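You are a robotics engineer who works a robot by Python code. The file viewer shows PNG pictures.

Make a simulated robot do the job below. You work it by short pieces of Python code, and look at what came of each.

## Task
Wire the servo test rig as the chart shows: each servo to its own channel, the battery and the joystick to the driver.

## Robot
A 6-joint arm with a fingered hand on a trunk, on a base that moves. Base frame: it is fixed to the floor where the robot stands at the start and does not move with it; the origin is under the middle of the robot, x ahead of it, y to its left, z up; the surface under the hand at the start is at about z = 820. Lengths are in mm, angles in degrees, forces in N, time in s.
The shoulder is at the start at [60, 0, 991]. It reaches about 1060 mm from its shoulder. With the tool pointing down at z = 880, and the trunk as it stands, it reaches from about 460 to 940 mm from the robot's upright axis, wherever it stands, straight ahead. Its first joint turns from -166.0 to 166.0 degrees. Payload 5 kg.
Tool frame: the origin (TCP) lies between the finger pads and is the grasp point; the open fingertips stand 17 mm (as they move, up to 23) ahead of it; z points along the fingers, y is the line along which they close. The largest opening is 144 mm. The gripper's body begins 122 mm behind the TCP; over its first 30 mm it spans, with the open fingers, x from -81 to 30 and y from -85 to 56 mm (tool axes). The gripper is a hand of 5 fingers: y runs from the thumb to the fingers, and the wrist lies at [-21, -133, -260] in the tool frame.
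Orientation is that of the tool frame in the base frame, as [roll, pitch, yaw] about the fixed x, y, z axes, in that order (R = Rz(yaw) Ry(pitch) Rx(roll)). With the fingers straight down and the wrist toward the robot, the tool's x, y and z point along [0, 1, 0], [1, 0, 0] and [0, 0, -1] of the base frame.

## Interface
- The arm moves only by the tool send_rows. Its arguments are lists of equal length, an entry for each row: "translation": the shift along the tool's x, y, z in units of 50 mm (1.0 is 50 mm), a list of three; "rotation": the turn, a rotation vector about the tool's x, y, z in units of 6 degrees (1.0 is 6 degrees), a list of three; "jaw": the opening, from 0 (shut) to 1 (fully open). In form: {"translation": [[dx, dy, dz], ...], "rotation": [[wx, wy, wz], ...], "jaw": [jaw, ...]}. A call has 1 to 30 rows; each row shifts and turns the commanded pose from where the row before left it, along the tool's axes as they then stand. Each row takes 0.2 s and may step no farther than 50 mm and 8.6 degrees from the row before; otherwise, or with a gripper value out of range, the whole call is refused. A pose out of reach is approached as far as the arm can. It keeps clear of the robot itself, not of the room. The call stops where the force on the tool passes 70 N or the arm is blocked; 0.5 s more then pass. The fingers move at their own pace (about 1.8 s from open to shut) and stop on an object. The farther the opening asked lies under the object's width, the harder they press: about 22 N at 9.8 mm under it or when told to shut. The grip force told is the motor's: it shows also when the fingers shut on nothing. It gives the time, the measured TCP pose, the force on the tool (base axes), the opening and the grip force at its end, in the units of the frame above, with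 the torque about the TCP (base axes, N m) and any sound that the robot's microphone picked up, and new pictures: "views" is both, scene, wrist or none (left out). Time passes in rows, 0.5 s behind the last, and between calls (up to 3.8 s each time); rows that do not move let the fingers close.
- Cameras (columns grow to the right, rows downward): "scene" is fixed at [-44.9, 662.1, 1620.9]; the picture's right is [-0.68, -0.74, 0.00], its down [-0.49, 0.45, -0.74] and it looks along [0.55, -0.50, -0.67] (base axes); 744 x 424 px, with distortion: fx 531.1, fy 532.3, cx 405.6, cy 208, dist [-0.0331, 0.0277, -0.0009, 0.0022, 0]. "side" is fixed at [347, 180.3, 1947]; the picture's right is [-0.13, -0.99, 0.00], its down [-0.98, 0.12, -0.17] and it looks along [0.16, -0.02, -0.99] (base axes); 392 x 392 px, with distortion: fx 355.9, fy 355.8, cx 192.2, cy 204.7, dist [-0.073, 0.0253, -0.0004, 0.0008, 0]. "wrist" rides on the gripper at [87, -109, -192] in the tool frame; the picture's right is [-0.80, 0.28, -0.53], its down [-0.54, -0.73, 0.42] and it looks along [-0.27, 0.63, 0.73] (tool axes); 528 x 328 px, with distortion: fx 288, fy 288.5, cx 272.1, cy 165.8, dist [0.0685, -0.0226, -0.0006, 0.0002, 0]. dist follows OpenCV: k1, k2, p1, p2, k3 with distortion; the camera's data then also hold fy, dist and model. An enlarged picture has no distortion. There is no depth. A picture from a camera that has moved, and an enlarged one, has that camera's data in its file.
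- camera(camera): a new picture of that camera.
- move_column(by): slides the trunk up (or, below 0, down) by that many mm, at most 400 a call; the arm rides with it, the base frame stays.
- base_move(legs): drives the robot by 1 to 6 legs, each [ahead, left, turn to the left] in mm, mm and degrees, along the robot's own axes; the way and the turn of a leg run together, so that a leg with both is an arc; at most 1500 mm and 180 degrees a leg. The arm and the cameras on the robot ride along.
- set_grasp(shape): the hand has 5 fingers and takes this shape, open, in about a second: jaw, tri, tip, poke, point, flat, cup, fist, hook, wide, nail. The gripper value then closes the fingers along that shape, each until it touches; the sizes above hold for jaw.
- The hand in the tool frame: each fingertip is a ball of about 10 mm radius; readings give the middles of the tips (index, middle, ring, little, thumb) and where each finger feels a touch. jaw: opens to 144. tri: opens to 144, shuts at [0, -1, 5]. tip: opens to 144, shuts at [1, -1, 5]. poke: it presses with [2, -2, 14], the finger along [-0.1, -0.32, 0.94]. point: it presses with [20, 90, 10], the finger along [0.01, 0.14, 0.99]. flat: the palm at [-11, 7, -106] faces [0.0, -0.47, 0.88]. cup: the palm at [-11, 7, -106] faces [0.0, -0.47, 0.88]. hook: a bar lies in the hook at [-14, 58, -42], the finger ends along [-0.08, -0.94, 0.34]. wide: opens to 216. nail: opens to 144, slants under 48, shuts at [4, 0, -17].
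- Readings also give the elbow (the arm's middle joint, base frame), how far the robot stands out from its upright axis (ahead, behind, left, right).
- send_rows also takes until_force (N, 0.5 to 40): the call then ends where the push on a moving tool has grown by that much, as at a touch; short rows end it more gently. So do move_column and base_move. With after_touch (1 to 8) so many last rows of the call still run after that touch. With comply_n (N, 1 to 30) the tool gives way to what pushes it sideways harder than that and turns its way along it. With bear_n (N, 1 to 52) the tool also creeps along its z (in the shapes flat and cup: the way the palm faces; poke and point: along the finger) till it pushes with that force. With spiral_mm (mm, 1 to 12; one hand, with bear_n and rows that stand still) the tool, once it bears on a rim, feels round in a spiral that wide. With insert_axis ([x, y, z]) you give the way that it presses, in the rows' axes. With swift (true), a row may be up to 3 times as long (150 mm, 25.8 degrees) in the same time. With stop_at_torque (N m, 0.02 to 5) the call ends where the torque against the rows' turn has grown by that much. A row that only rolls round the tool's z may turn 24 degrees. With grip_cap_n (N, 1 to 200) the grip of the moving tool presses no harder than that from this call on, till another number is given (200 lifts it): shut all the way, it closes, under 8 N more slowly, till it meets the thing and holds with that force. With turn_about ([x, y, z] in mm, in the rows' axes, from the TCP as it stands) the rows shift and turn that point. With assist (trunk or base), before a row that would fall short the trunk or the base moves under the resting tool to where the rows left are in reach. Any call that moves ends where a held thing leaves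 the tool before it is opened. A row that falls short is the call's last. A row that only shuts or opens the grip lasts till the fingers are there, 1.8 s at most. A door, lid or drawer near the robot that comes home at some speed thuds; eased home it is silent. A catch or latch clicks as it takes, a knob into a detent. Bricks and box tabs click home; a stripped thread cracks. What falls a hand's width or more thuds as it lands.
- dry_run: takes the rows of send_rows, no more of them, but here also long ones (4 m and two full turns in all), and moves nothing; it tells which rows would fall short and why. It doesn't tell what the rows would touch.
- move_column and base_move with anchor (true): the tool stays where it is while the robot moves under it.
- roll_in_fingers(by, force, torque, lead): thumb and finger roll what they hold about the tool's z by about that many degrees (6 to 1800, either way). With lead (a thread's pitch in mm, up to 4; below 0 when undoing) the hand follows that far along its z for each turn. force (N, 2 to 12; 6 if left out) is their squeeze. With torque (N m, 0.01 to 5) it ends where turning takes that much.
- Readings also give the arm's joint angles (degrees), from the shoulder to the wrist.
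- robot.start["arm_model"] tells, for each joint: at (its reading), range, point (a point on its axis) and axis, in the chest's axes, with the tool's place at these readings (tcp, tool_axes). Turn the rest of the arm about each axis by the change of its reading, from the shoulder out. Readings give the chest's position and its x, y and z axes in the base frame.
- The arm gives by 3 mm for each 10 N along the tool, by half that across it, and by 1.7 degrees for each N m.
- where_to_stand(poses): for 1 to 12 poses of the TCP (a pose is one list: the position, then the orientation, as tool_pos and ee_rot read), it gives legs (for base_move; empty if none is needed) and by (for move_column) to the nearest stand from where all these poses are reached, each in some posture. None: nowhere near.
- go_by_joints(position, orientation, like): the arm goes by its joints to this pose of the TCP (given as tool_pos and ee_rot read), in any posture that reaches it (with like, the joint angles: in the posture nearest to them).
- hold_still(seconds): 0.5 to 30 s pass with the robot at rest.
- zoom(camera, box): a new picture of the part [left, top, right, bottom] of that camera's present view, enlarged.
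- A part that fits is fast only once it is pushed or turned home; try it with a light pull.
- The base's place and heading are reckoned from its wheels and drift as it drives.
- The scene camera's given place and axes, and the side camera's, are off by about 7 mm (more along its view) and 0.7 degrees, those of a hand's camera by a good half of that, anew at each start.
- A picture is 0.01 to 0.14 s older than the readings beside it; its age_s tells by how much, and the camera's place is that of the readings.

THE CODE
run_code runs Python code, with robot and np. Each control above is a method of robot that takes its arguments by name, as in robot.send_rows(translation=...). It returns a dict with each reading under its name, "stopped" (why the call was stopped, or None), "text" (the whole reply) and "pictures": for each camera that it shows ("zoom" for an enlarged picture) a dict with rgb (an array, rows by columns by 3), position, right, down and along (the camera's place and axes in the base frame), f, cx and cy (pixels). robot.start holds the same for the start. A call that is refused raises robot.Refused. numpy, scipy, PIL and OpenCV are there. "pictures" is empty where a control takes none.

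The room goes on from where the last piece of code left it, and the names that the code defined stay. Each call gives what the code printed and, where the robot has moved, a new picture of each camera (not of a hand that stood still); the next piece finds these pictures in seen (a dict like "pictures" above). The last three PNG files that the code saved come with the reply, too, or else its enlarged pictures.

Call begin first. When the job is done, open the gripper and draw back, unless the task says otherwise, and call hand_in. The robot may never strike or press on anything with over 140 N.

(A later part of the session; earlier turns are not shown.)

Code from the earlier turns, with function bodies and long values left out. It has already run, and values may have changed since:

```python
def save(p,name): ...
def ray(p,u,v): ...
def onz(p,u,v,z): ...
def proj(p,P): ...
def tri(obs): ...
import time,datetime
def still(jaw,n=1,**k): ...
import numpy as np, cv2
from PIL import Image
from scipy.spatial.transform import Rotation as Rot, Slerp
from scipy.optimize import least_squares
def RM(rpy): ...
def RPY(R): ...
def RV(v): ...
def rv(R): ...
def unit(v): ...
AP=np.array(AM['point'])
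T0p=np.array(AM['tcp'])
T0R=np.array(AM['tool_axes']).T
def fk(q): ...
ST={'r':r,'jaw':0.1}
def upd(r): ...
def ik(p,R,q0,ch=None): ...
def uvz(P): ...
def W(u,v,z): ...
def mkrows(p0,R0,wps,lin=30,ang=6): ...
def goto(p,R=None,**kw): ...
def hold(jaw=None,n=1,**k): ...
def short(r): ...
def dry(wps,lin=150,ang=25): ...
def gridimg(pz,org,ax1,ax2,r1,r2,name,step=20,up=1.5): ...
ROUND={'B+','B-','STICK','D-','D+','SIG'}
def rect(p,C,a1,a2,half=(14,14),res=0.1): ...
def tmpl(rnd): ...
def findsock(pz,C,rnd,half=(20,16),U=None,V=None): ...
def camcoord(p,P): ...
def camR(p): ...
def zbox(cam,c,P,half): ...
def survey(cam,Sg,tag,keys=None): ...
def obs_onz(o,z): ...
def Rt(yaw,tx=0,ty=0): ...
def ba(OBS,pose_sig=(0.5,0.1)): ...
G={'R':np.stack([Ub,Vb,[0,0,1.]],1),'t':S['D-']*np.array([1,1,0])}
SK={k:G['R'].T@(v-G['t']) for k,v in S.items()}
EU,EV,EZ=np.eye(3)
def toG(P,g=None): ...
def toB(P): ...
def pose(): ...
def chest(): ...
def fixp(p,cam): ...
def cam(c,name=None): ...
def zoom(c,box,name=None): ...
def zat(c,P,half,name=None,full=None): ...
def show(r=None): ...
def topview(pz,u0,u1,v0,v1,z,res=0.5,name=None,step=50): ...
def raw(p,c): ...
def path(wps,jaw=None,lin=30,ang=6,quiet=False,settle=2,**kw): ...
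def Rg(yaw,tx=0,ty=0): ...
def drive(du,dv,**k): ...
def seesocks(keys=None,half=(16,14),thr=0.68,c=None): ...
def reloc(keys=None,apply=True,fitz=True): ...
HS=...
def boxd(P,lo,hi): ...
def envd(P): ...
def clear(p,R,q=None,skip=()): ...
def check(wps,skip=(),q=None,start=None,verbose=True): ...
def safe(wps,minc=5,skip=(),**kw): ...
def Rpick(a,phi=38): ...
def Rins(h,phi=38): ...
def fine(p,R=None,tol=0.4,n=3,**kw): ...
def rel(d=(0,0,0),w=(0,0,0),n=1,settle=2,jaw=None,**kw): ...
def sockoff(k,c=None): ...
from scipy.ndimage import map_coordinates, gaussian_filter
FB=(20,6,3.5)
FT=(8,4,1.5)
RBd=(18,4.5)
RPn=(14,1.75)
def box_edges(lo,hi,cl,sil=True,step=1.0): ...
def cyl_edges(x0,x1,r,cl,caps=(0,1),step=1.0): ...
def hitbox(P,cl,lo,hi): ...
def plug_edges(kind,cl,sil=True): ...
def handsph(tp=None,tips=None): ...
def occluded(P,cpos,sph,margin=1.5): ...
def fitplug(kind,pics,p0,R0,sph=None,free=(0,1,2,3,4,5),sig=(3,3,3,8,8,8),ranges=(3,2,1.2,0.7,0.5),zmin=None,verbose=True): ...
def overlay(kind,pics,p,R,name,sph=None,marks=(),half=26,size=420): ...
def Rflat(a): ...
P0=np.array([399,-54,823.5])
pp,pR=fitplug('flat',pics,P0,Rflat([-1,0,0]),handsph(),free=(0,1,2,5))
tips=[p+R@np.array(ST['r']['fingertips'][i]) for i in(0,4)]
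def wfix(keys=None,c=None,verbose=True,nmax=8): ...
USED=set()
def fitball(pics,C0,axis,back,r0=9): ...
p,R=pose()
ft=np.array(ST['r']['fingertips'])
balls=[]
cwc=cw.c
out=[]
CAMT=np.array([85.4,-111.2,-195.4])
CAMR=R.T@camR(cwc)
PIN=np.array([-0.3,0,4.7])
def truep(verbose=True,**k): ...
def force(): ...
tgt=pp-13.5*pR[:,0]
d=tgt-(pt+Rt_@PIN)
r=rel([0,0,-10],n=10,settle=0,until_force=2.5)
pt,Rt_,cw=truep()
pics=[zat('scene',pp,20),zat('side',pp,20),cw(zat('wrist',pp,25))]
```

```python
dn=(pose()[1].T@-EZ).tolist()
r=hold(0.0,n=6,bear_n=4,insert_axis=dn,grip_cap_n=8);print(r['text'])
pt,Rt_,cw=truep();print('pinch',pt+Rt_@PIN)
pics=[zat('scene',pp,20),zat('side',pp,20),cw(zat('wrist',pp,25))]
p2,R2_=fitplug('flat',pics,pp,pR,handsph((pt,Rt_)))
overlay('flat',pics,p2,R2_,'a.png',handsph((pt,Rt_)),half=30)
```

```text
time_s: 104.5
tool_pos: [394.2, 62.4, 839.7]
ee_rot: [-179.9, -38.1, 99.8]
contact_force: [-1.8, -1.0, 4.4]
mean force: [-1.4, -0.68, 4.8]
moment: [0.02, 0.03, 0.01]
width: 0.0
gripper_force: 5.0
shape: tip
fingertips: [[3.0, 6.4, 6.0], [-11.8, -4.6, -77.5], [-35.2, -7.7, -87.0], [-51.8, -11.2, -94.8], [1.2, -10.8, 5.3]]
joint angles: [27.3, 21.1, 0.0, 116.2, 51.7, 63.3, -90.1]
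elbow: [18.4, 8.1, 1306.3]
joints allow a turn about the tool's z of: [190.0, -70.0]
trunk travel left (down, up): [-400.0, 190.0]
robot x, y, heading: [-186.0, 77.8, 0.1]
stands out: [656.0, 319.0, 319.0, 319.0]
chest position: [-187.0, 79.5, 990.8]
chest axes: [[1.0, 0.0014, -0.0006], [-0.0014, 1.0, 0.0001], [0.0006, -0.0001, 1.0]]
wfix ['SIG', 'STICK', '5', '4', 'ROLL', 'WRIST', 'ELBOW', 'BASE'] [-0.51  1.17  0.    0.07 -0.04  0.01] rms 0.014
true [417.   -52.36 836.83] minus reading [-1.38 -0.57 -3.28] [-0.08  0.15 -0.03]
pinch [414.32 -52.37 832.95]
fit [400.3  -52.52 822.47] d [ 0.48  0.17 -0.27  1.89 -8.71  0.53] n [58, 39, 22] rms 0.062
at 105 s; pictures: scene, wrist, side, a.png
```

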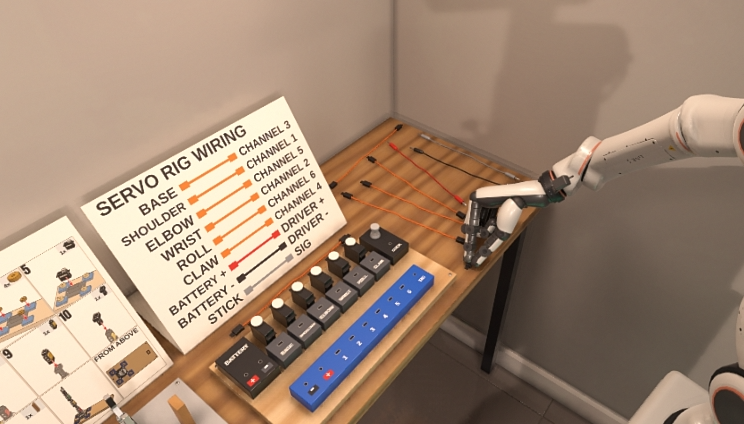

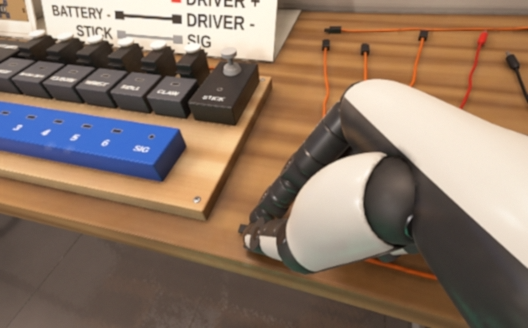

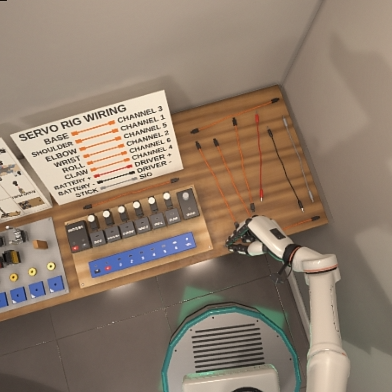

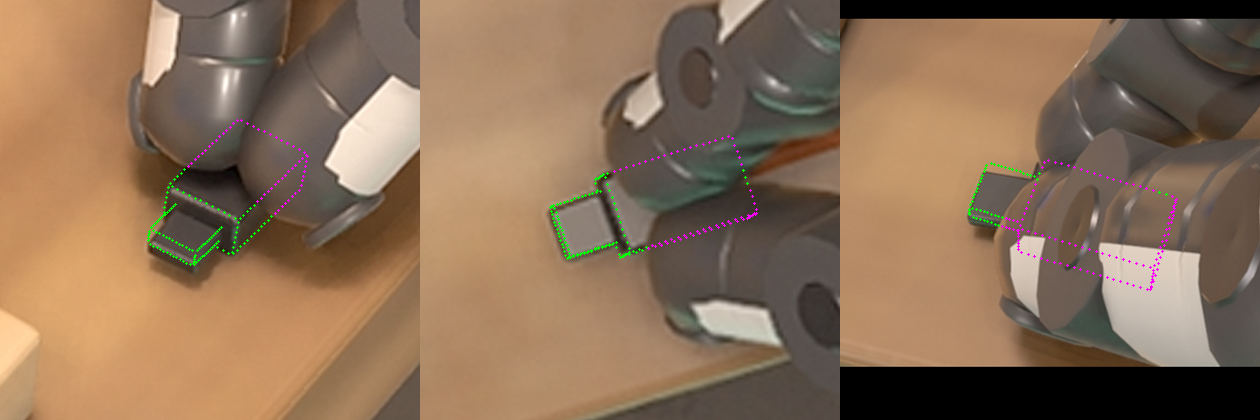

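```python
hold(0.2,n=2);r=rel([0,0,40],n=4);show()
p,R=pose()
Rn=Rpick([-1,0,0],0)
safe([([412,-54,900],Rn)])
upd(robot.set_grasp(shape='nail'));r=hold(0.16,n=3);print(r['fingertips'],r['width'])
pt,Rt_,cw=truep()
C0=pt+Rt_@np.array([3,0,-20])
zs=zat('scene',C0,45);gridimg(zs,pt+Rt_@np.array([3,0,0]),Rt_[:,1],Rt_[:,2],(-70,70),(-70,10),'a.png',step=10)
zw=zat('wrist',C0,40,'b.png')
```

```text
t 107.8 p [417.47 -52.34 879.8 ] x [-0.79 -0.    0.62] z [-0.62 -0.   -0.79] F [ 0.12  0.08 -0.4 ] w 29.5 g 0.0 q [27.3, 16.9, 0.0, 115.2, 47.6, 65.6, -85.0] 
check: worst (47.7, 'table', 'h8', [417.0, -53.0, 883.0]) maxjstep 10.8 ikerr 0.0 qend [  8.  -2.   0. 124.  19.  28. -46.] min|J6| 28.0
t 109.7 p [412.11 -52.85 899.5 ] x [-1.    0.01 -0.  ] z [ 0.    0.01 -1.  ] F [-0.15 -0.28 -0.7 ] w 29.5 g 0.1 q [8.2, -2.3, 0.0, 124.6, 19.5, 27.7, -45.6] 
[[2.3, 21.9, -16.2], [-11.7, -5.1, -67.9], [-35.0, -10.3, -77.6], [-51.1, -10.4, -87.7], [2.8, -22.1, -18.0]] 22.9
wfix ['SIG', '6', '5', '4', 'STICK', 'CLAW', 'ROLL'] [-1.89  0.59 -0.89 -0.06  0.01  0.01] rms 0.013
true [411.   -53.01 897.05] minus reading [-1.11 -0.16 -2.16] [-0.26  0.13 -0.04]
at 114 s; pictures: scene, wrist, side, a.png, b.png
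```

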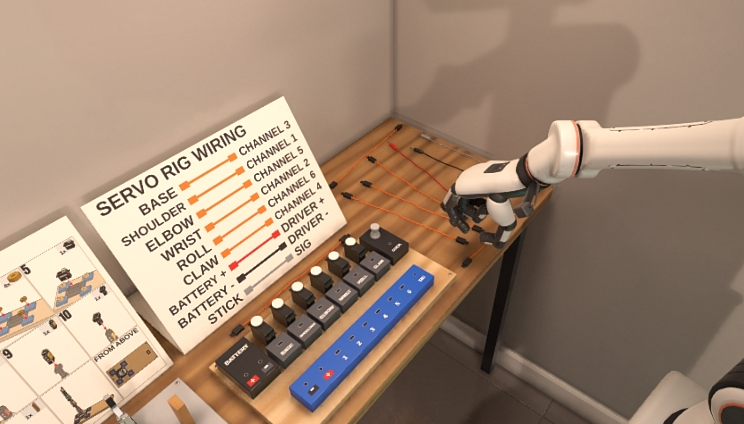

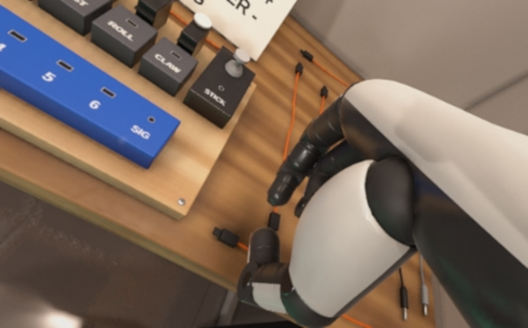

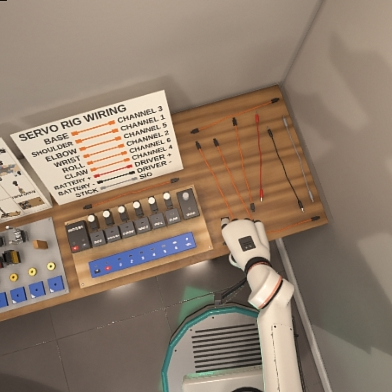

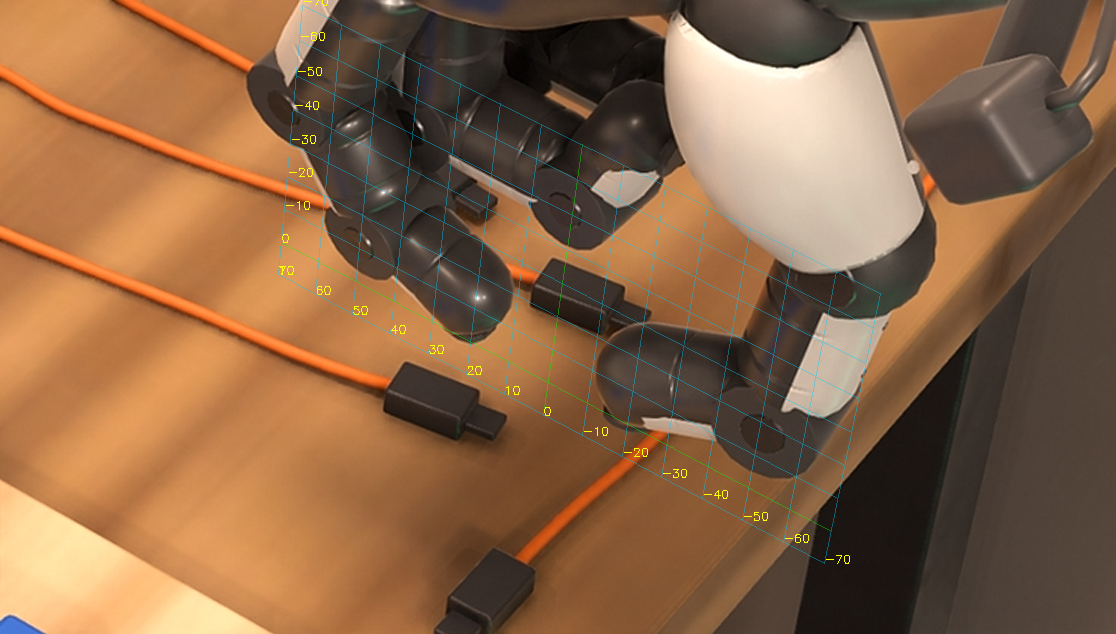

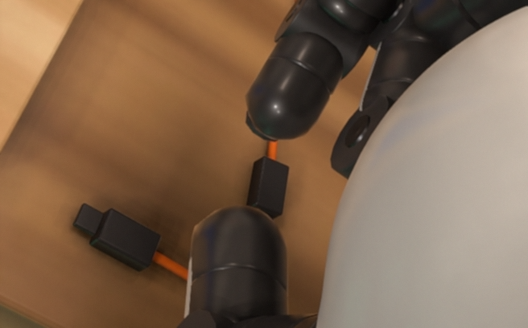

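```python
NP=np.array([3.3,0,-17.])
pics=[zat('scene',pp,20),cw(zat('wrist',pp,20))]
pp,pR=fitplug('flat',pics,pp,pR,handsph((pt,Rt_)),free=(0,1,2,5))
tgt=pp-12.5*pR[:,0];tgt[2]=819.3+12.5+8
rel(tgt-(pt+Rt_@NP),w=rv(Rpick(pR[:,0],0)@Rt_.T),n=4);pt,Rt_,cw=truep();print('pinch',pt+Rt_@NP,tgt)
d=tgt-(pt+Rt_@NP);d[2]=-3;rel(d)
r=rel([0,0,-10],n=10,settle=0,until_force=3);print(r['stopped'],r.get('touch'),force())
pt,Rt_,cw=truep();print('pinch',pt+Rt_@NP)
r=hold(0.0,n=8,bear_n=3,grip_cap_n=5);print(r['text'])
pt,Rt_,cw=truep();print('pinch',pt+Rt_@NP)
pics=[zat('scene',pp,20),cw(zat('wrist',pp,25))]
overlay('flat',pics,pp,pR,'a.png',None,half=30,size=520)
```

```text
fit [399.67 -52.67 822.07] d [-0.15  0.02 -0.67  0.    0.   -1.93] n [30, 30] rms 0.053
wfix ['6', 'STICK'] [-1.37 -0.45 -0.08 -0.04  0.07  0.04] rms 0.001
true [414.52 -53.32 820.12] minus reading [-0.9  -0.82 -3.98] [-0.28  0.24 -0.04]
pinch [411.2  -53.24 837.12] [412.17 -53.07 839.8 ]
stopped in row 10: the force on the tool changed by as much as was asked; the commanded pose now lies on the row's line, as far along as the tool got [[9.5, 15.6, -5.1], None, None, None, None] [0.46 0.33 0.7 ]
wfix ['STICK'] [-2.3  -0.03  0.01 -0.    0.06  0.11] rms 0.001
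true [416.14 -52.88 812.23] minus reading [-0.58 -0.87 -2.47] [-0.34  0.17  0.09]
pinch [412.83 -52.81 829.23]
time_s: 122.0
tool_pos: [393.6, 64.1, 814.1]
ee_rot: [179.6, 0.3, 98.1]
contact_force: [-0.9, -1.5, 3.5]
mean force: [0.47, -0.67, 2.68]
moment: [0.04, -0.02, -0.01]
width: 6.4
gripper_force: 5.1
shape: nail
fingertips: [[5.4, 11.6, -15.8], [-12.1, -3.7, -81.3], [-35.9, -8.2, -91.4], [-52.2, -8.5, -98.3], [2.4, -15.7, -18.6]]
touch: [[5.6, 5.6, -9.7], -, -, -, [4.5, -8.4, -13.7]]
joint angles: [8.3, 6.2, 0.0, 129.1, 45.1, 14.8, -65.1]
elbow: [-51.6, 69.9, 1341.6]
joints allow a turn about the tool's z of: [0.0, -110.0]
trunk travel left (down, up): [-400.0, 190.0]
robot x, y, heading: [-186.0, 77.8, 0.1]
stands out: [651.0, 319.0, 319.0, 319.0]
chest position: [-187.0, 79.8, 990.9]
chest axes: [[1.0, 0.0014, -0.0006], [-0.0014, 1.0, -0.0002], [0.0006, 0.0002, 1.0]]
wfix ['STICK'] [-2.33 -0.03 -0.   -0.    0.06  0.11] rms 0.001
true [416.08 -52.99 812.04] minus reading [-0.52 -0.9  -2.47] [-0.27  0.22  0.11]
pinch [412.75 -52.95 829.03]
at 122 s; pictures: scene, wrist, side, a.png
```

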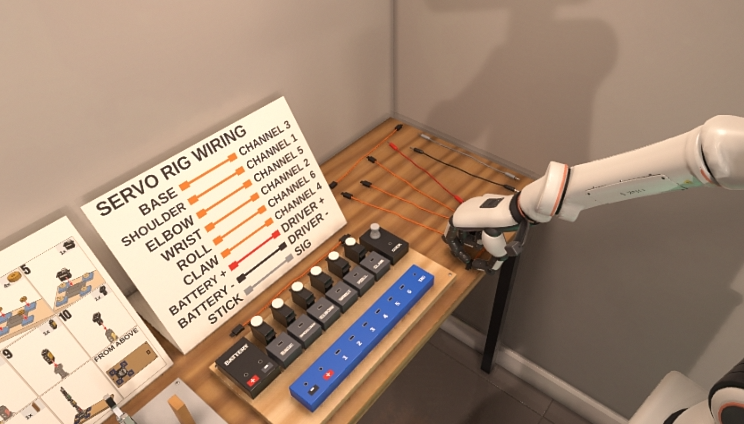

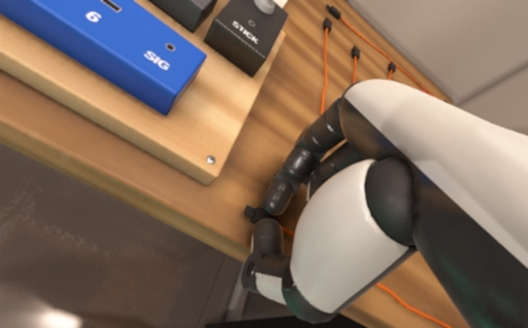

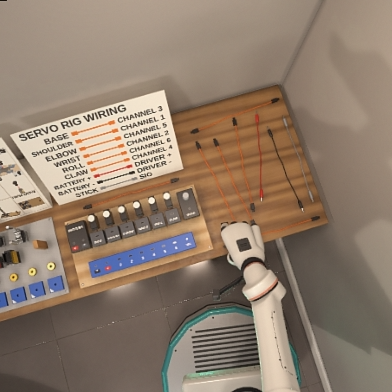

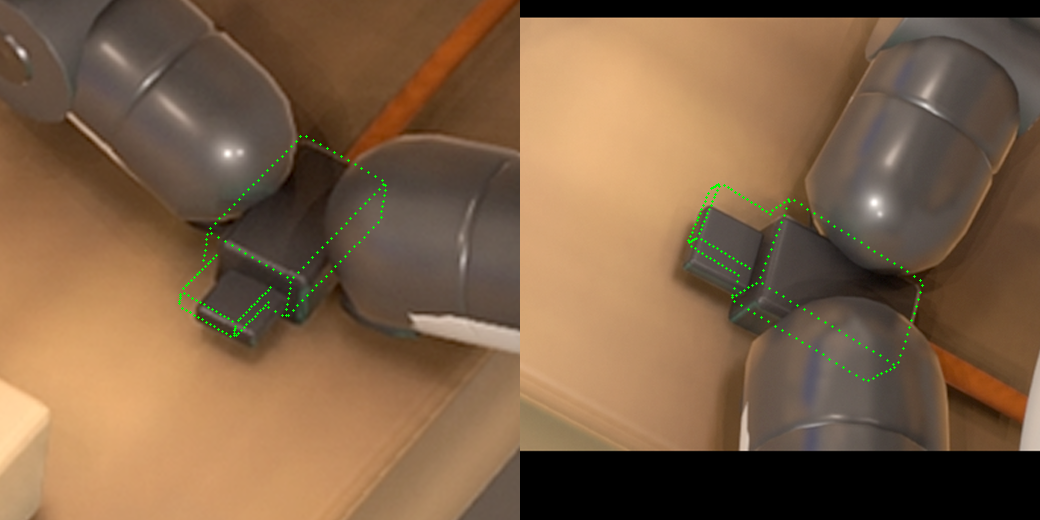

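```python
def seesocks(keys=None,half=(12,11),thr=0.58,c=None):
    c=c or cam('wrist');out=[]
    for k in keys or SK:
        z=zbox('wrist',c,SK[k],18)
        if z is None: continue
        P,s=findsock(z,SK[k],k in ROUND,half,EU,EV)
        if s>thr: out.append((k,z['position'],unit(P-z['position']),P,s))
    return out
r=rel([0,0,24],n=3);print(r['stopped'],r['width'],r.get('touch'),r['fingertips'])
r=rel([20,20,80],n=10);print(r['stopped'],r['width'],r.get('touch'),r['fingertips']);show()
pt,Rt_,cw=truep()
C0=pt+Rt_@np.array([14,-1,-9])
zat('scene',C0+[100,0,-40],150,'b.png')
pics=[zat('scene',C0,20),cw(zat('wrist',C0,25))]
p2,R2_=fitplug('flat',pics,pt+Rt_@np.array([16,-2,-10.5]),Rflat(Rt_[:,0]),handsph((pt,Rt_)))
overlay('flat',pics,p2,R2_,'a.png',None,half=30,size=520)
```

```text
None 5.2 [[-0.3, 4.4, -7.9], None, None, None, [-1.4, -7.5, -7.2]] [[5.4, 11.6, -15.8], [-12.1, -3.7, -81.3], [-35.9, -8.2, -91.4], [-52.2, -8.5, -98.3], [4.0, -15.1, -18.2]]
None 5.2 [[-1.1, 4.2, -7.9], None, None, None, [-2.1, -8.2, -7.3]] [[5.4, 11.6, -15.8], [-12.1, -3.7, -81.3], [-35.9, -8.2, -91.4], [-52.2, -8.5, -98.3], [4.0, -15.1, -18.2]]
t 125.6 p [438.68 -31.4  918.4 ] x [-1.    0.03 -0.  ] z [ 0.    0.01 -1.  ] F [ 0.34 -0.36 -1.3 ] w 5.2 g 5.2 q [10.2, 0.6, 0.0, 118.5, 16.1, 31.4, -44.6] 
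wfix ['SIG', '6', 'STICK', 'CLAW', 'ROLL'] [-1.4   1.21 -0.53 -0.06 -0.02  0.05] rms 0.013
true [437.62 -31.51 915.95] minus reading [-1.06 -0.11 -2.45] [-0.31  0.11  0.01]
fit [416.53 -38.21 932.99] d [ -5.03  -5.13   6.56  -1.19 -11.81   2.51] n [62, 29] rms 0.106
at 126 s; pictures: scene, wrist, side, b.png, a.png
```

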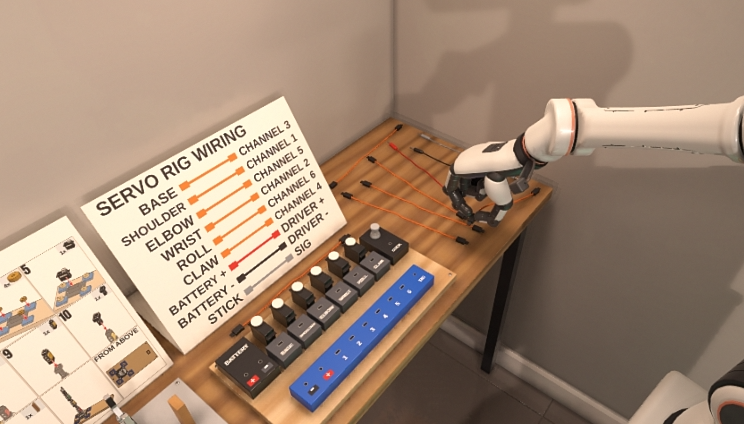

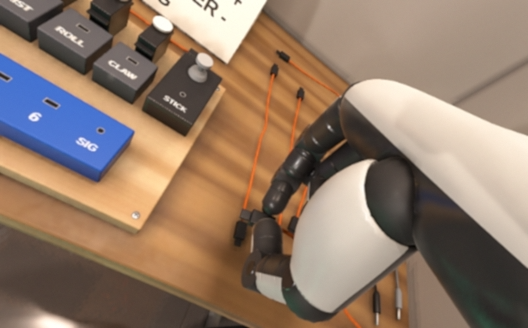

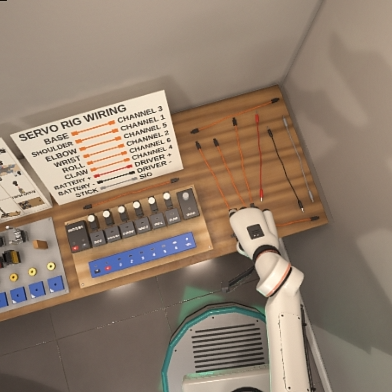

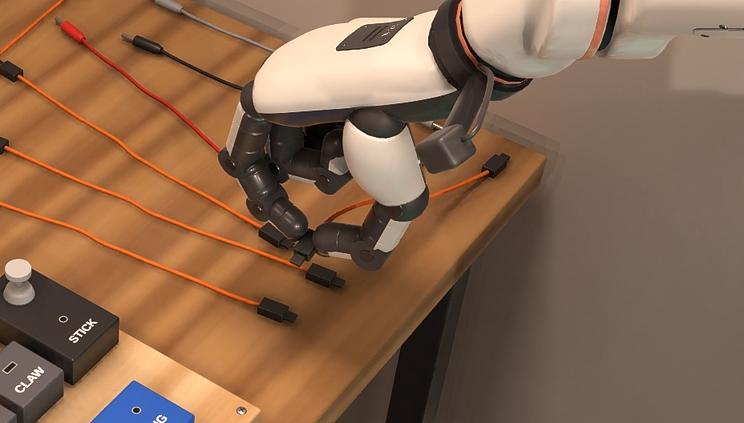

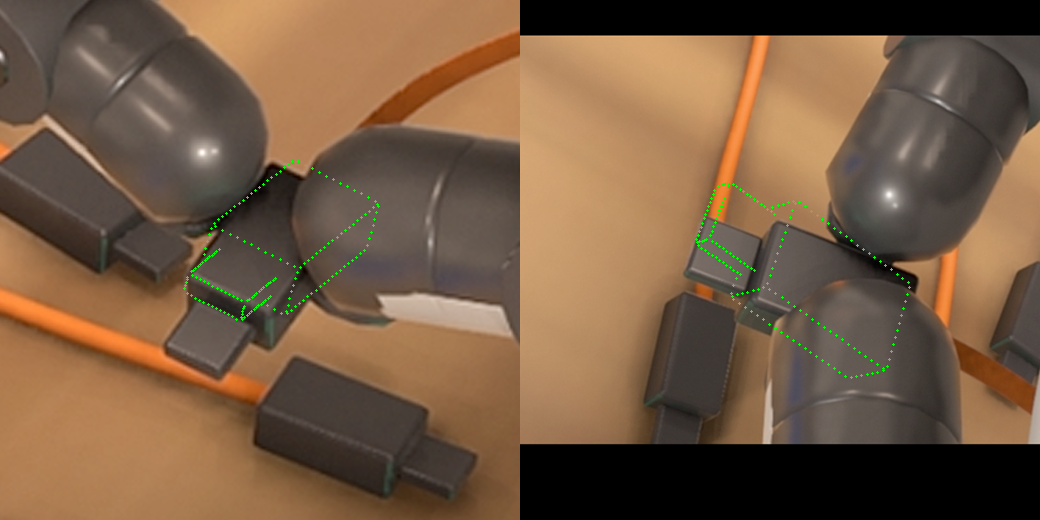

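```python
def gradmaps(z,s):
    im=np.sqrt(z['rgb'].astype('f4'))*16;im=gaussian_filter(im,(s,s,0))
    gy,gx=np.gradient(im,axis=(0,1));return (gx*gx).sum(2),(gx*gy).sum(2),(gy*gy).sum(2)
def pproj(z,P):
    Q=P-z['position'];d=Q@z['along'];return np.stack([Q@z['right']/d*z['f']+z['cx'],Q@z['down']/d*z['f']+z['cy']],-1)
def searchplug(kind,pics,p0,R0,sph=None,sig=(2.5,2.5,2.5,8,15,10),pivot=-12,N=4000,rng=np.random.default_rng(0),cap=6):
    sig=np.array(sig,float);piv=p0+pivot*R0[:,0]
    if kind=='round': sig[3]=0
    def poses(X):
        Rr=R0@Rot.from_rotvec(X[:,3:],degrees=True).as_matrix();return piv+X[:,:3]-pivot*Rr[:,:,0],Rr
    best=np.zeros((1,6));sg=sig.copy()
    for it,blur in enumerate((0.7,0.5,0.35,0.25,0.2)):
        X=best[rng.integers(len(best),size=N)]+rng.normal(size=(N,6))*sg;X[:len(best)]=best
        Pp,Rr=poses(X);pb,Rb=poses(best[:1]);score=0
        for z in pics:
            sc_=z['f']/((p0-z['position'])@z['along']);s=max(blur*sc_,0.8);A,B,Cc=gradmaps(z,s)
            L,T=plug_edges(kind,Rb[0].T@(z['position']-pb[0]))
            if sph is not None:
                ok=~occluded(pb[0]+L@Rb[0].T,z['position'],sph,0);L,T=L[ok],T[ok]
            if len(L)==0: continue
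            P=Pp[:,None]+np.einsum('nij,mj->nmi',Rr,L);q=pproj(z,P);t=pproj(z,P+0.1*np.einsum('nij,mj->nmi',Rr,T))-q;t/=np.linalg.norm(t,axis=2,keepdims=True)
            x=np.clip(q[...,0].round().astype(int),0,A.shape[1]-1);y=np.clip(q[...,1].round().astype(int),0,A.shape[0]-1)
            a,b,c=A[y,x],B[y,x],Cc[y,x];nx,ny=-t[...,1],t[...,0]
            gn=np.sqrt(np.maximum(a*nx*nx+2*b*nx*ny+c*ny*ny,0));gt=np.sqrt(np.maximum(a+c-gn*gn,0))
            score=score+np.clip((gn-gt)*s/cap/3,0,1).sum(1)
        score=score-0.5*((X/np.where(sig>0,sig,1))**2).sum(1)*0.7
        o=np.argsort(-score);best=X[o[:25]];sg=sg*0.45
    p,R=poses(best[:1]);return p[0],R[0],score[o[0]]
def findplug(kind,pics,p0,R0,sph=None,name='a.png',**k):
    p,R,s=searchplug(kind,pics,p0,R0,sph,**k)
    p,R=fitplug(kind,pics,p,R,sph,ranges=(0.9,0.6,0.45),sig=(2,2,2,5,5,5));print('score',round(s,1),'axis',R[:,0],'wide',R[:,1])
    if name: overlay(kind,pics,p,R,name,sph,half=24,size=440)
    return p,R
t0=time.time()
p2,R2_=findplug('flat',pics,pt+Rt_@np.array([12,-2,-8]),Rflat(Rt_[:,0]),handsph((pt,Rt_)));print(time.time()-t0)
print('in tool',Rt_.T@(p2-pt),Rt_.T@R2_)
zat('scene',[560,-40,870],70,'b.png');
```

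```text
fit [421.66 -33.6  919.32] d [-0.04  0.04 -0.03  0.2   0.98 -0.45] n [69, 64] rms 0.034
score 133.1 axis [-0.97 -0.02 -0.24] wide [ 0.01 -1.    0.06]
4.074204206466675
in tool [15.9  -2.51 -3.4 ] [[ 0.97 -0.03  0.24]
 [-0.04 -1.    0.05]
 [ 0.23 -0.06 -0.97]]
at 126 s; pictures: a.png, b.png
```

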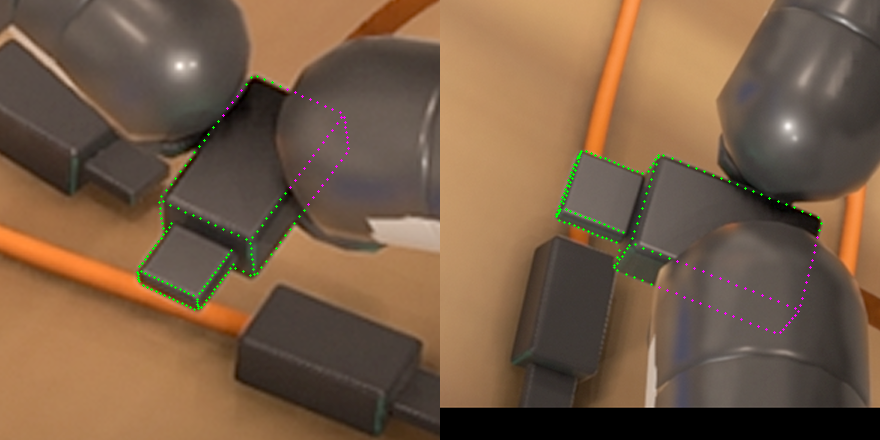

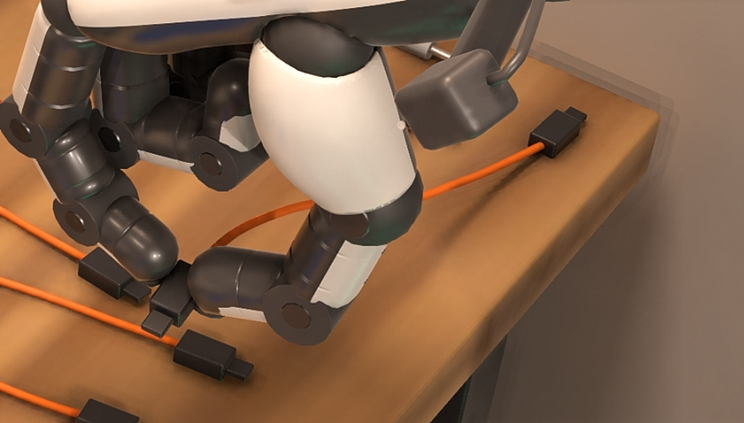

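```python
r=rel([110,-10,20],n=8);print(r['stopped'],r['width'],r.get('touch'));show()
zat('scene',[610,-45,870],90,'a.png');zat('side',[610,-45,870],130,'b.png');
```

```text
None 5.2 [[-0.7, 3.9, -7.9], None, None, None, [-1.4, -8.3, -7.0]]
t 127.7 p [547.72 -42.73 939.7 ] x [-1.    0.03 -0.  ] z [ 0.  0. -1.] F [-0.17 -0.38 -0.2 ] w 5.2 g 4.8 q [23.7, 5.2, 0.0, 110.1, 21.5, 42.0, -64.3]
at 128 s; pictures: scene, wrist, side, a.png, b.png
```

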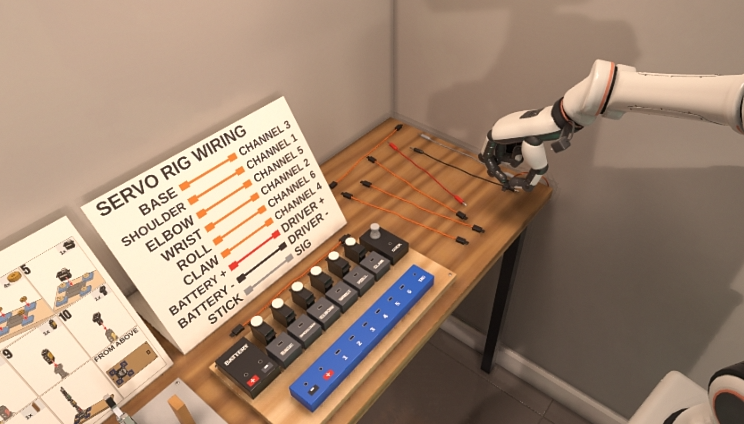

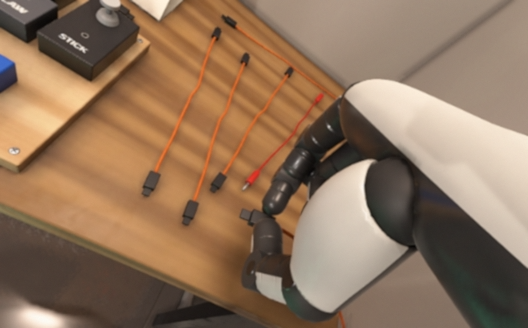

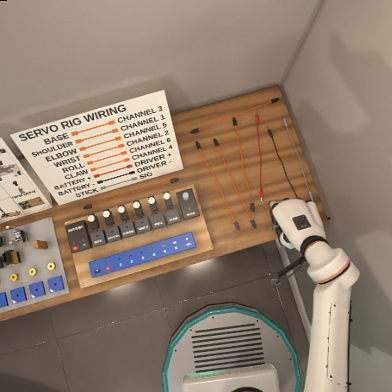

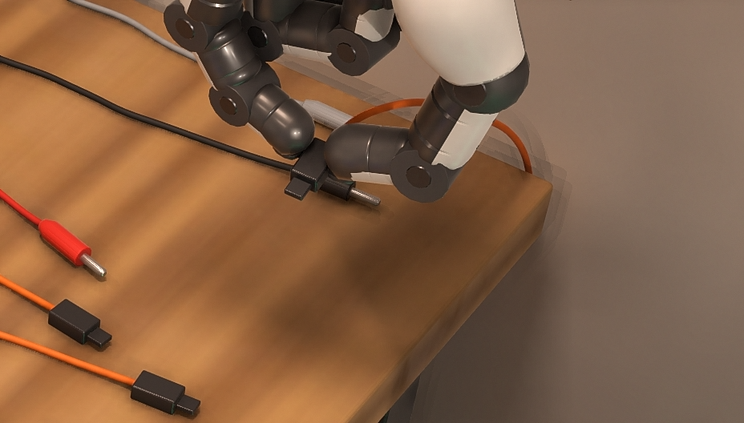

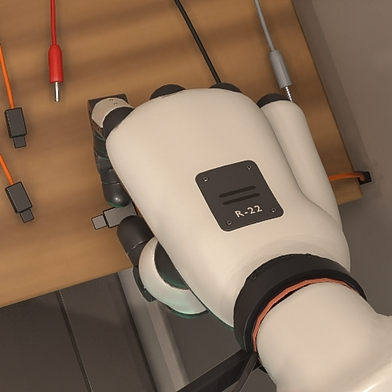

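```python
r=rel([0,10,90],n=9);print(r['stopped'],r['width'],r.get('touch'));show()
zat('scene',[640,-45,930],130,'a.png')
r=rel([-40,0,20],n=6);print(r['stopped'],r['width'],r.get('touch'));show()
zat('scene',[620,-45,930],130,'b.png');zat('side',[620,-45,900],130,'c.png');
```

```text
None 5.2 [[-1.2, 3.5, -8.0], None, None, None, [-2.1, -8.6, -6.4]]
t 130.3 p [ 548.64  -31.94 1028.4 ] x [-1.    0.03 -0.  ] z [ 0.    0.01 -1.  ] F [ 0.21  0.07 -0.3 ] w 5.2 g 5.0 q [23.0, 3.2, 0.0, 99.7, 10.6, 54.6, -58.0] 
None 5.2 [[-1.2, 3.1, -7.9], None, None, None, [-1.6, -8.2, -6.7]]
t 132.0 p [ 507.65  -33.79 1048.  ] x [-1.    0.03 -0.  ] z [ 0.    0.01 -1.  ] F [-0.49  0.69 -0.3 ] w 5.2 g 4.6 q [18.6, -0.7, 0.0, 101.3, 6.8, 55.1, -51.5]
at 133 s; pictures: scene, wrist, side, a.png, b.png, c.png
```

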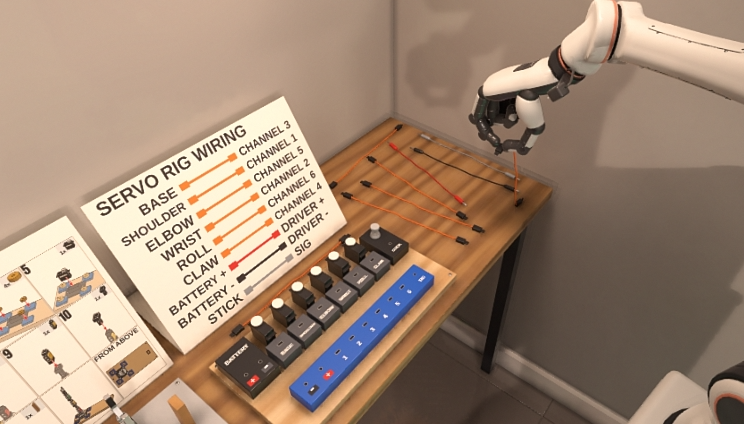

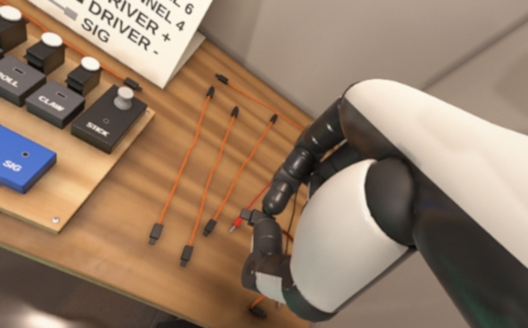

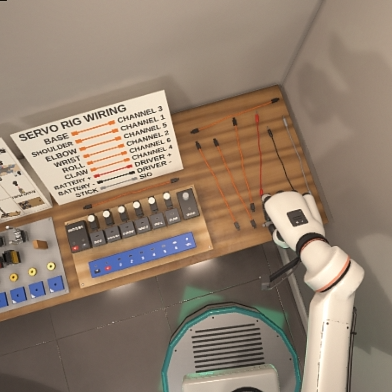

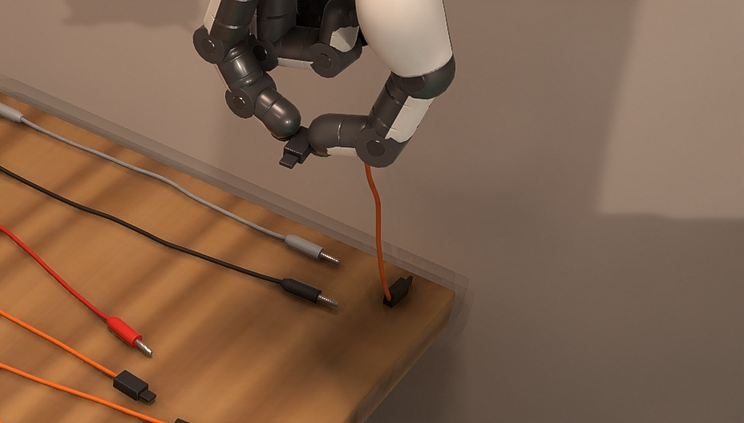

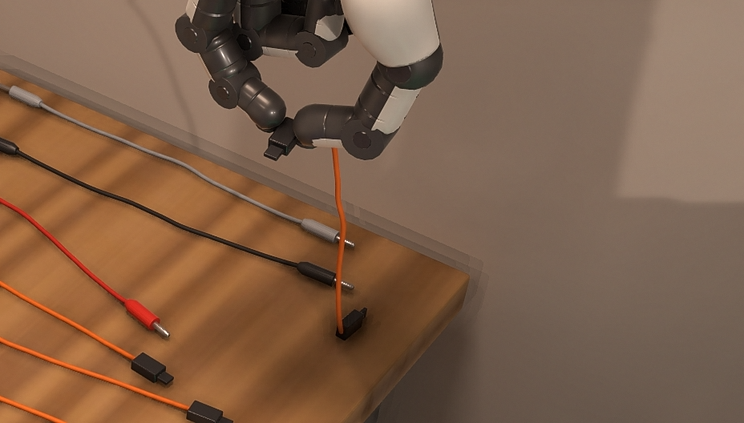

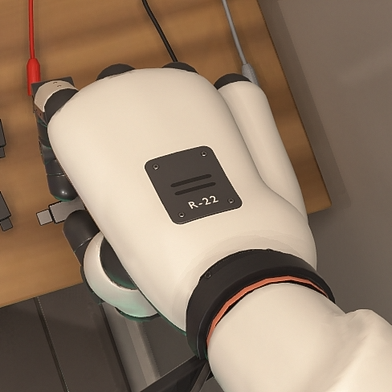

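```python
sf=cam('scene');P=onz(sf,519,202,825);print(P)
zat('scene',P+[0,0,15],25,'a.png')
zoom('wrist',[200,190,400,328],'b.png')
r=rel([-70,0,40],n=8);print(r['stopped'],r['width'],r.get('touch'));show()
zat('scene',[520,-45,960],150,'c.png');
```

```text
[636.22 -40.92 825.  ]
None 5.2 [[-0.9, 3.6, -7.8], None, None, None, [-1.9, -8.0, -7.1]]
t 134.7 p [ 437.28  -32.48 1089.1 ] x [-1.    0.03 -0.  ] z [ 0.    0.01 -1.  ] F [-0.1   0.02  0.  ] w 5.2 g 4.7 q [10.0, -5.3, 0.0, 100.6, -1.6, 58.0, -39.3]
at 136 s; pictures: scene, wrist, side, a.png, b.png, c.png
```

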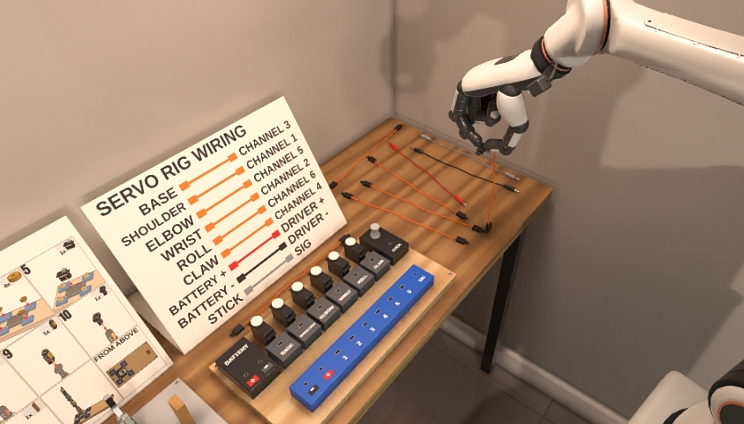

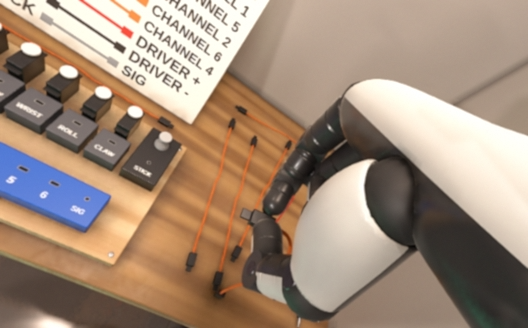

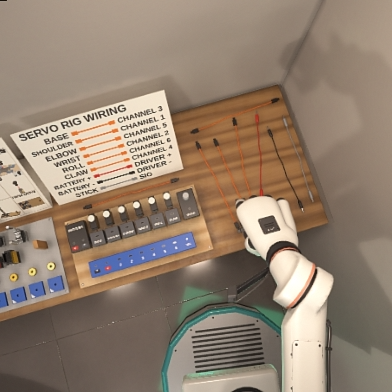

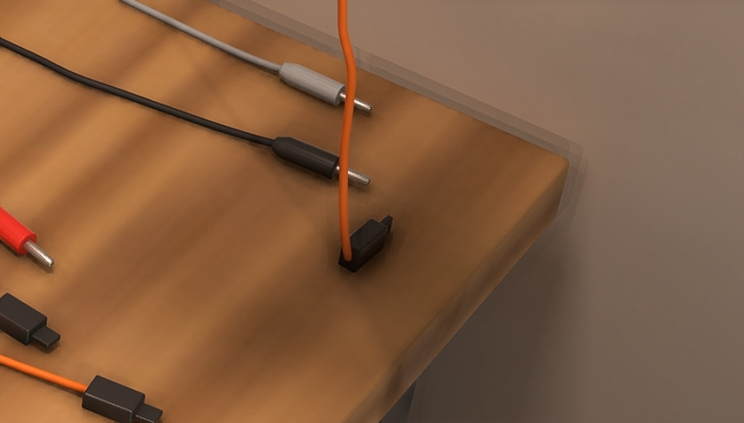

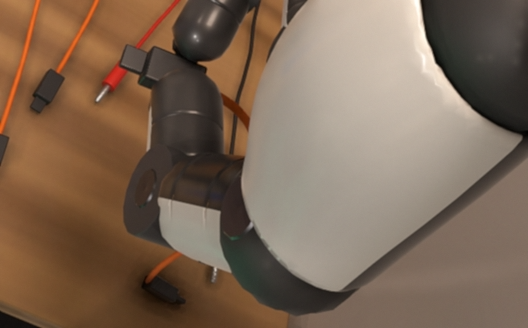

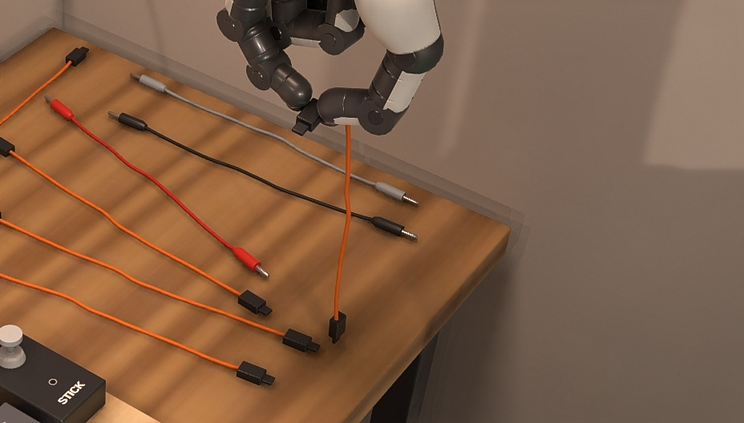

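```python
PL={'p':Rt_.T@(p2-pt),'R':Rt_.T@R2_}   # plug in tool
p,R=pose()
Ri=Rins([0,1,0],13)
print(check([([437,-20,1120],Ri)]))
print(dry([([437,-20,1120],Ri)]))
print(check([([437,-20,1120],Ri),([300,-120,950],Ri),([200,0,880],Ri),([0,0,880],Ri)]))
print(dry([([437,-20,1120],Ri),([300,-120,950],Ri),([200,0,880],Ri),([0,0,880],Ri)]))
```

```text
check: worst (103.0, 'wallR', 'h37', [437.0, -20.0, 1120.0]) maxjstep 13.1 ikerr 78.8 qend [  18.  -15.    0.  117.   47.   60. -172.] min|J6| 39.0
(103.0, np.float64(13.124551311878378), np.float64(78.82100325569273), array([  18.36,  -15.33,    0.  ,  116.68,   46.83,   59.7 , -172.  ]))
would fall short: row 4, 5 (row 4: joint 6 at its end (1 is at the shoulder); short by 2.0 mm and 13.0 degrees; another posture of the arm reaches the last pose; with assist the robot looks for a place from which the rows are in reach)
fingertips at the last pose, as now bent (base frame): [[410.0, 57.0, 1117.0], [354.0, 32.0, 1148.0], [351.0, 28.0, 1174.0], [348.0, 27.0, 1191.0], [414.0, 30.0, 1119.0]]
check: worst (4.5, 'driver', 'h2', [200.0, 0.0, 880.0]) maxjstep 13.1 ikerr 100.3 qend [ -41.   10.    0.  119.   86.    6. -172.] min|J6| 6.0
(4.5, np.float64(13.124551311878378), np.float64(100.3406396551725), array([ -40.73,    9.6 ,    0.  ,  119.26,   86.33,    5.77, -172.  ]))
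would fall short: row 4, 5, 6, 7, 8, 9, 10, 11 (row 4: joint 6 at its end (1 is at the shoulder); short by 2.0 mm and 13.0 degrees; another posture of the arm reaches the last pose; with assist the robot looks for a place from which the rows are in reach)
fingertips at the last pose, as now bent (base frame): [[358.0, 492.0, 878.0], [302.0, 467.0, 909.0], [298.0, 462.0, 935.0], [295.0, 462.0, 952.0], [362.0, 465.0, 880.0]]
at 138 s; pictures: scene, wrist, side
```

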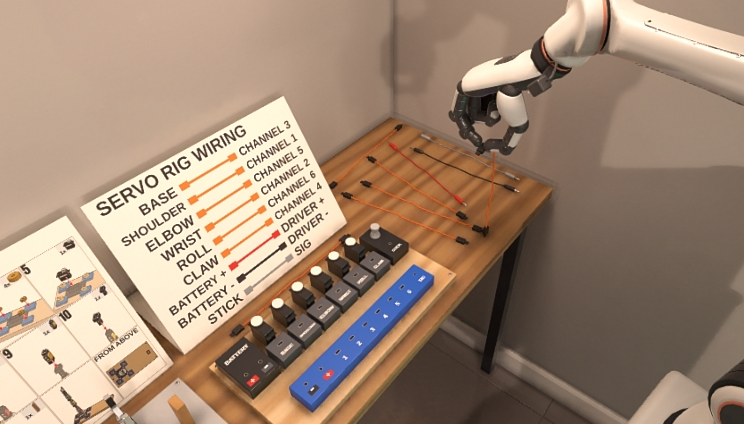

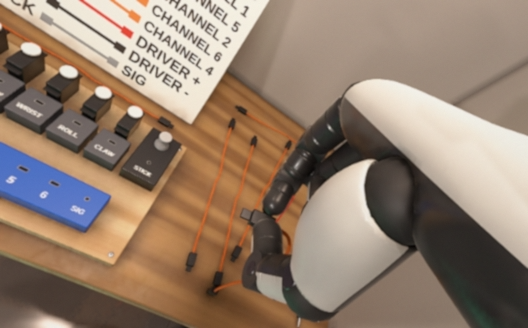

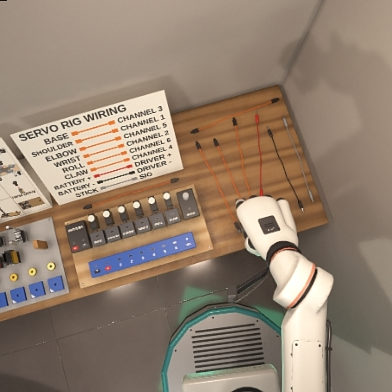

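```python
def allik(p,R,ch=None):
    """closed-ish: all wrist postures for the elbow-up arm, ignoring limits"""
    cp,cR=ch or chest();pl=cR.T@(np.array(p)-cp);Rl=cR.T@R
    wl=pl+Rl@(T0R.T@(AP[5]-T0p))
    j1=-np.degrees(np.arctan2(wl[1],wl[0]-60))
    s=least_squares(lambda x:fk([x[0],x[1],0,x[2],0,0,0])[2][5]-wl,[j1,10,100],bounds=([-200,-84,2],[200,118,170]));a=s.x
    if np.linalg.norm(s.fun)>1: return []
    out=[]
    for g in([0,60,0],[90,60,-150],[-90,60,150],[170,60,0]):
        s=least_squares(lambda x:rv(fk([a[0],a[1],0,a[2],*x])[1].T@Rl),g)
        if np.linalg.norm(s.fun)<0.1: break
    x=(s.x+180)%360-180
    if x[1]<0: x=np.array([x[0]+180,-x[1],x[2]+180]);x=(x+180)%360-180
    y=(np.array([x[0]+180,-x[1],x[2]+180])+180)%360-180
    return [np.r_[a[0],a[1],0,a[2],x].round(),np.r_[a[0],a[1],0,a[2],y].round()]
cR=chest()[1]
for cpos in([300,-620,990],[300,-720,990],[300,-720,800],[100,-720,800],[300,-720,650]):
    print('chest',cpos)
    for nm,p,R in[('D- 13',[0,0,876],Rins([0,1,0],13)),('SIG 13',[290,0,876],Rins([0,1,0],13)),('hang 60',[140,-85,700],Rins([0,1,0],60)),('srv 60',[140,87,876],Rins([0,1,0],60)),
                  ('near',[480,0,815],Rpick([0,-1,0],0)),('far',[600,300,815],Rpick([0,1,0],0)),('back13',[140,0,876],Rins([0,-1,0],13))]:
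        print('  ',nm,*allik(p,R,(np.array(cpos,float),cR)))
```

```text
chest [300, -620, 990]
   D- 13 [ -39.   19.    0.  136. -172.   65.  120.] [-39.  19.   0. 136.   8. -65. -60.]
   SIG 13 [ 10.  16.   0. 141.  93.  81.  95.] [ 10.  16.   0. 141. -87. -81. -85.]
   hang 60 [-15.  23.   0. 135.  95.  41. 156.] [-15.  23.   0. 135. -85. -41. -24.]
   srv 60 [ -13.   23.    0.  100.   46.   49. -150.] [ -13.   23.    0.  100. -134.  -49.   30.]
   near [  18.   43.    0.   73.    1.  101. -158.] [  18.   43.    0.   73. -179. -101.   22.]
   far
   back13
chest [300, -720, 990]
   D- 13 [-33.  28.   0. 120. 176.  58. 123.] [-33.  28.   0. 120.  -4. -58. -57.]
   SIG 13 [  6.  26.   0. 124.  97.  75. 104.] [  6.  26.   0. 124. -83. -75. -76.]
   hang 60 [-14.  32.   0. 117.  82.  40. 171.] [-14.  32.   0. 117. -98. -40.  -9.]
   srv 60 [ -13.   38.    0.   77.   37.   55. -142.] [ -13.   38.    0.   77. -143.  -55.   38.]
   near [  14.   64.    0.   36.   -6.  118. -155.] [  14.   64.    0.   36.  174. -118.   25.]
   far
   back13
chest [300, -720, 800]
   D- 13 [-33.   7.   0. 116. 154.  31. 134.] [-33.   7.   0. 116. -26. -31. -46.]
   SIG 13 [  6.   4.   0. 120. 120.  63. 171.] [  6.   4.   0. 120. -60. -63.  -9.]
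   hang 60 [ -14.   11.    0.  114.   49.   47. -152.] [ -14.   11.    0.  114. -131.  -47.   28.]
   srv 60 [ -13.   33.    0.   57.   19.   76. -128.] [ -13.   33.    0.   57. -161.  -76.   52.]
   near
   far
   back13
chest [100, -720, 800]
   D- 13 [ -6.   2.   0. 122. 126.  52. 163.] [ -6.   2.   0. 122. -54. -52. -17.]
   SIG 13 [  28.   17.    0.  103.  113.   85. -176.] [ 28.  17.   0. 103. -67. -85.   4.]
   hang 60 [  10.   15.    0.  109.   37.   68. -170.] [  10.   15.    0.  109. -143.  -68.   10.]
   srv 60 [   5.   38.    0.   49.   16.   93. -146.] [   5.   38.    0.   49. -164.  -93.   34.]
   near
   far
   back13
chest [300, -720, 650]
   D- 13 [ -33.    0.    0.  102.  100.   17. -177.] [-33.   0.   0. 102. -80. -17.   3.]
   SIG 13 [  6.  -3.   0. 106.  70.  61. 164.] [   6.   -3.    0.  106. -110.  -61.  -16.]
   hang 60 [ -14.    3.    0.  101.   29.   62. -134.] [ -14.    3.    0.  101. -151.  -62.   46.]
   srv 60
   near
   far
   back13
at 138 s; pictures: none, as the robot has not moved
```

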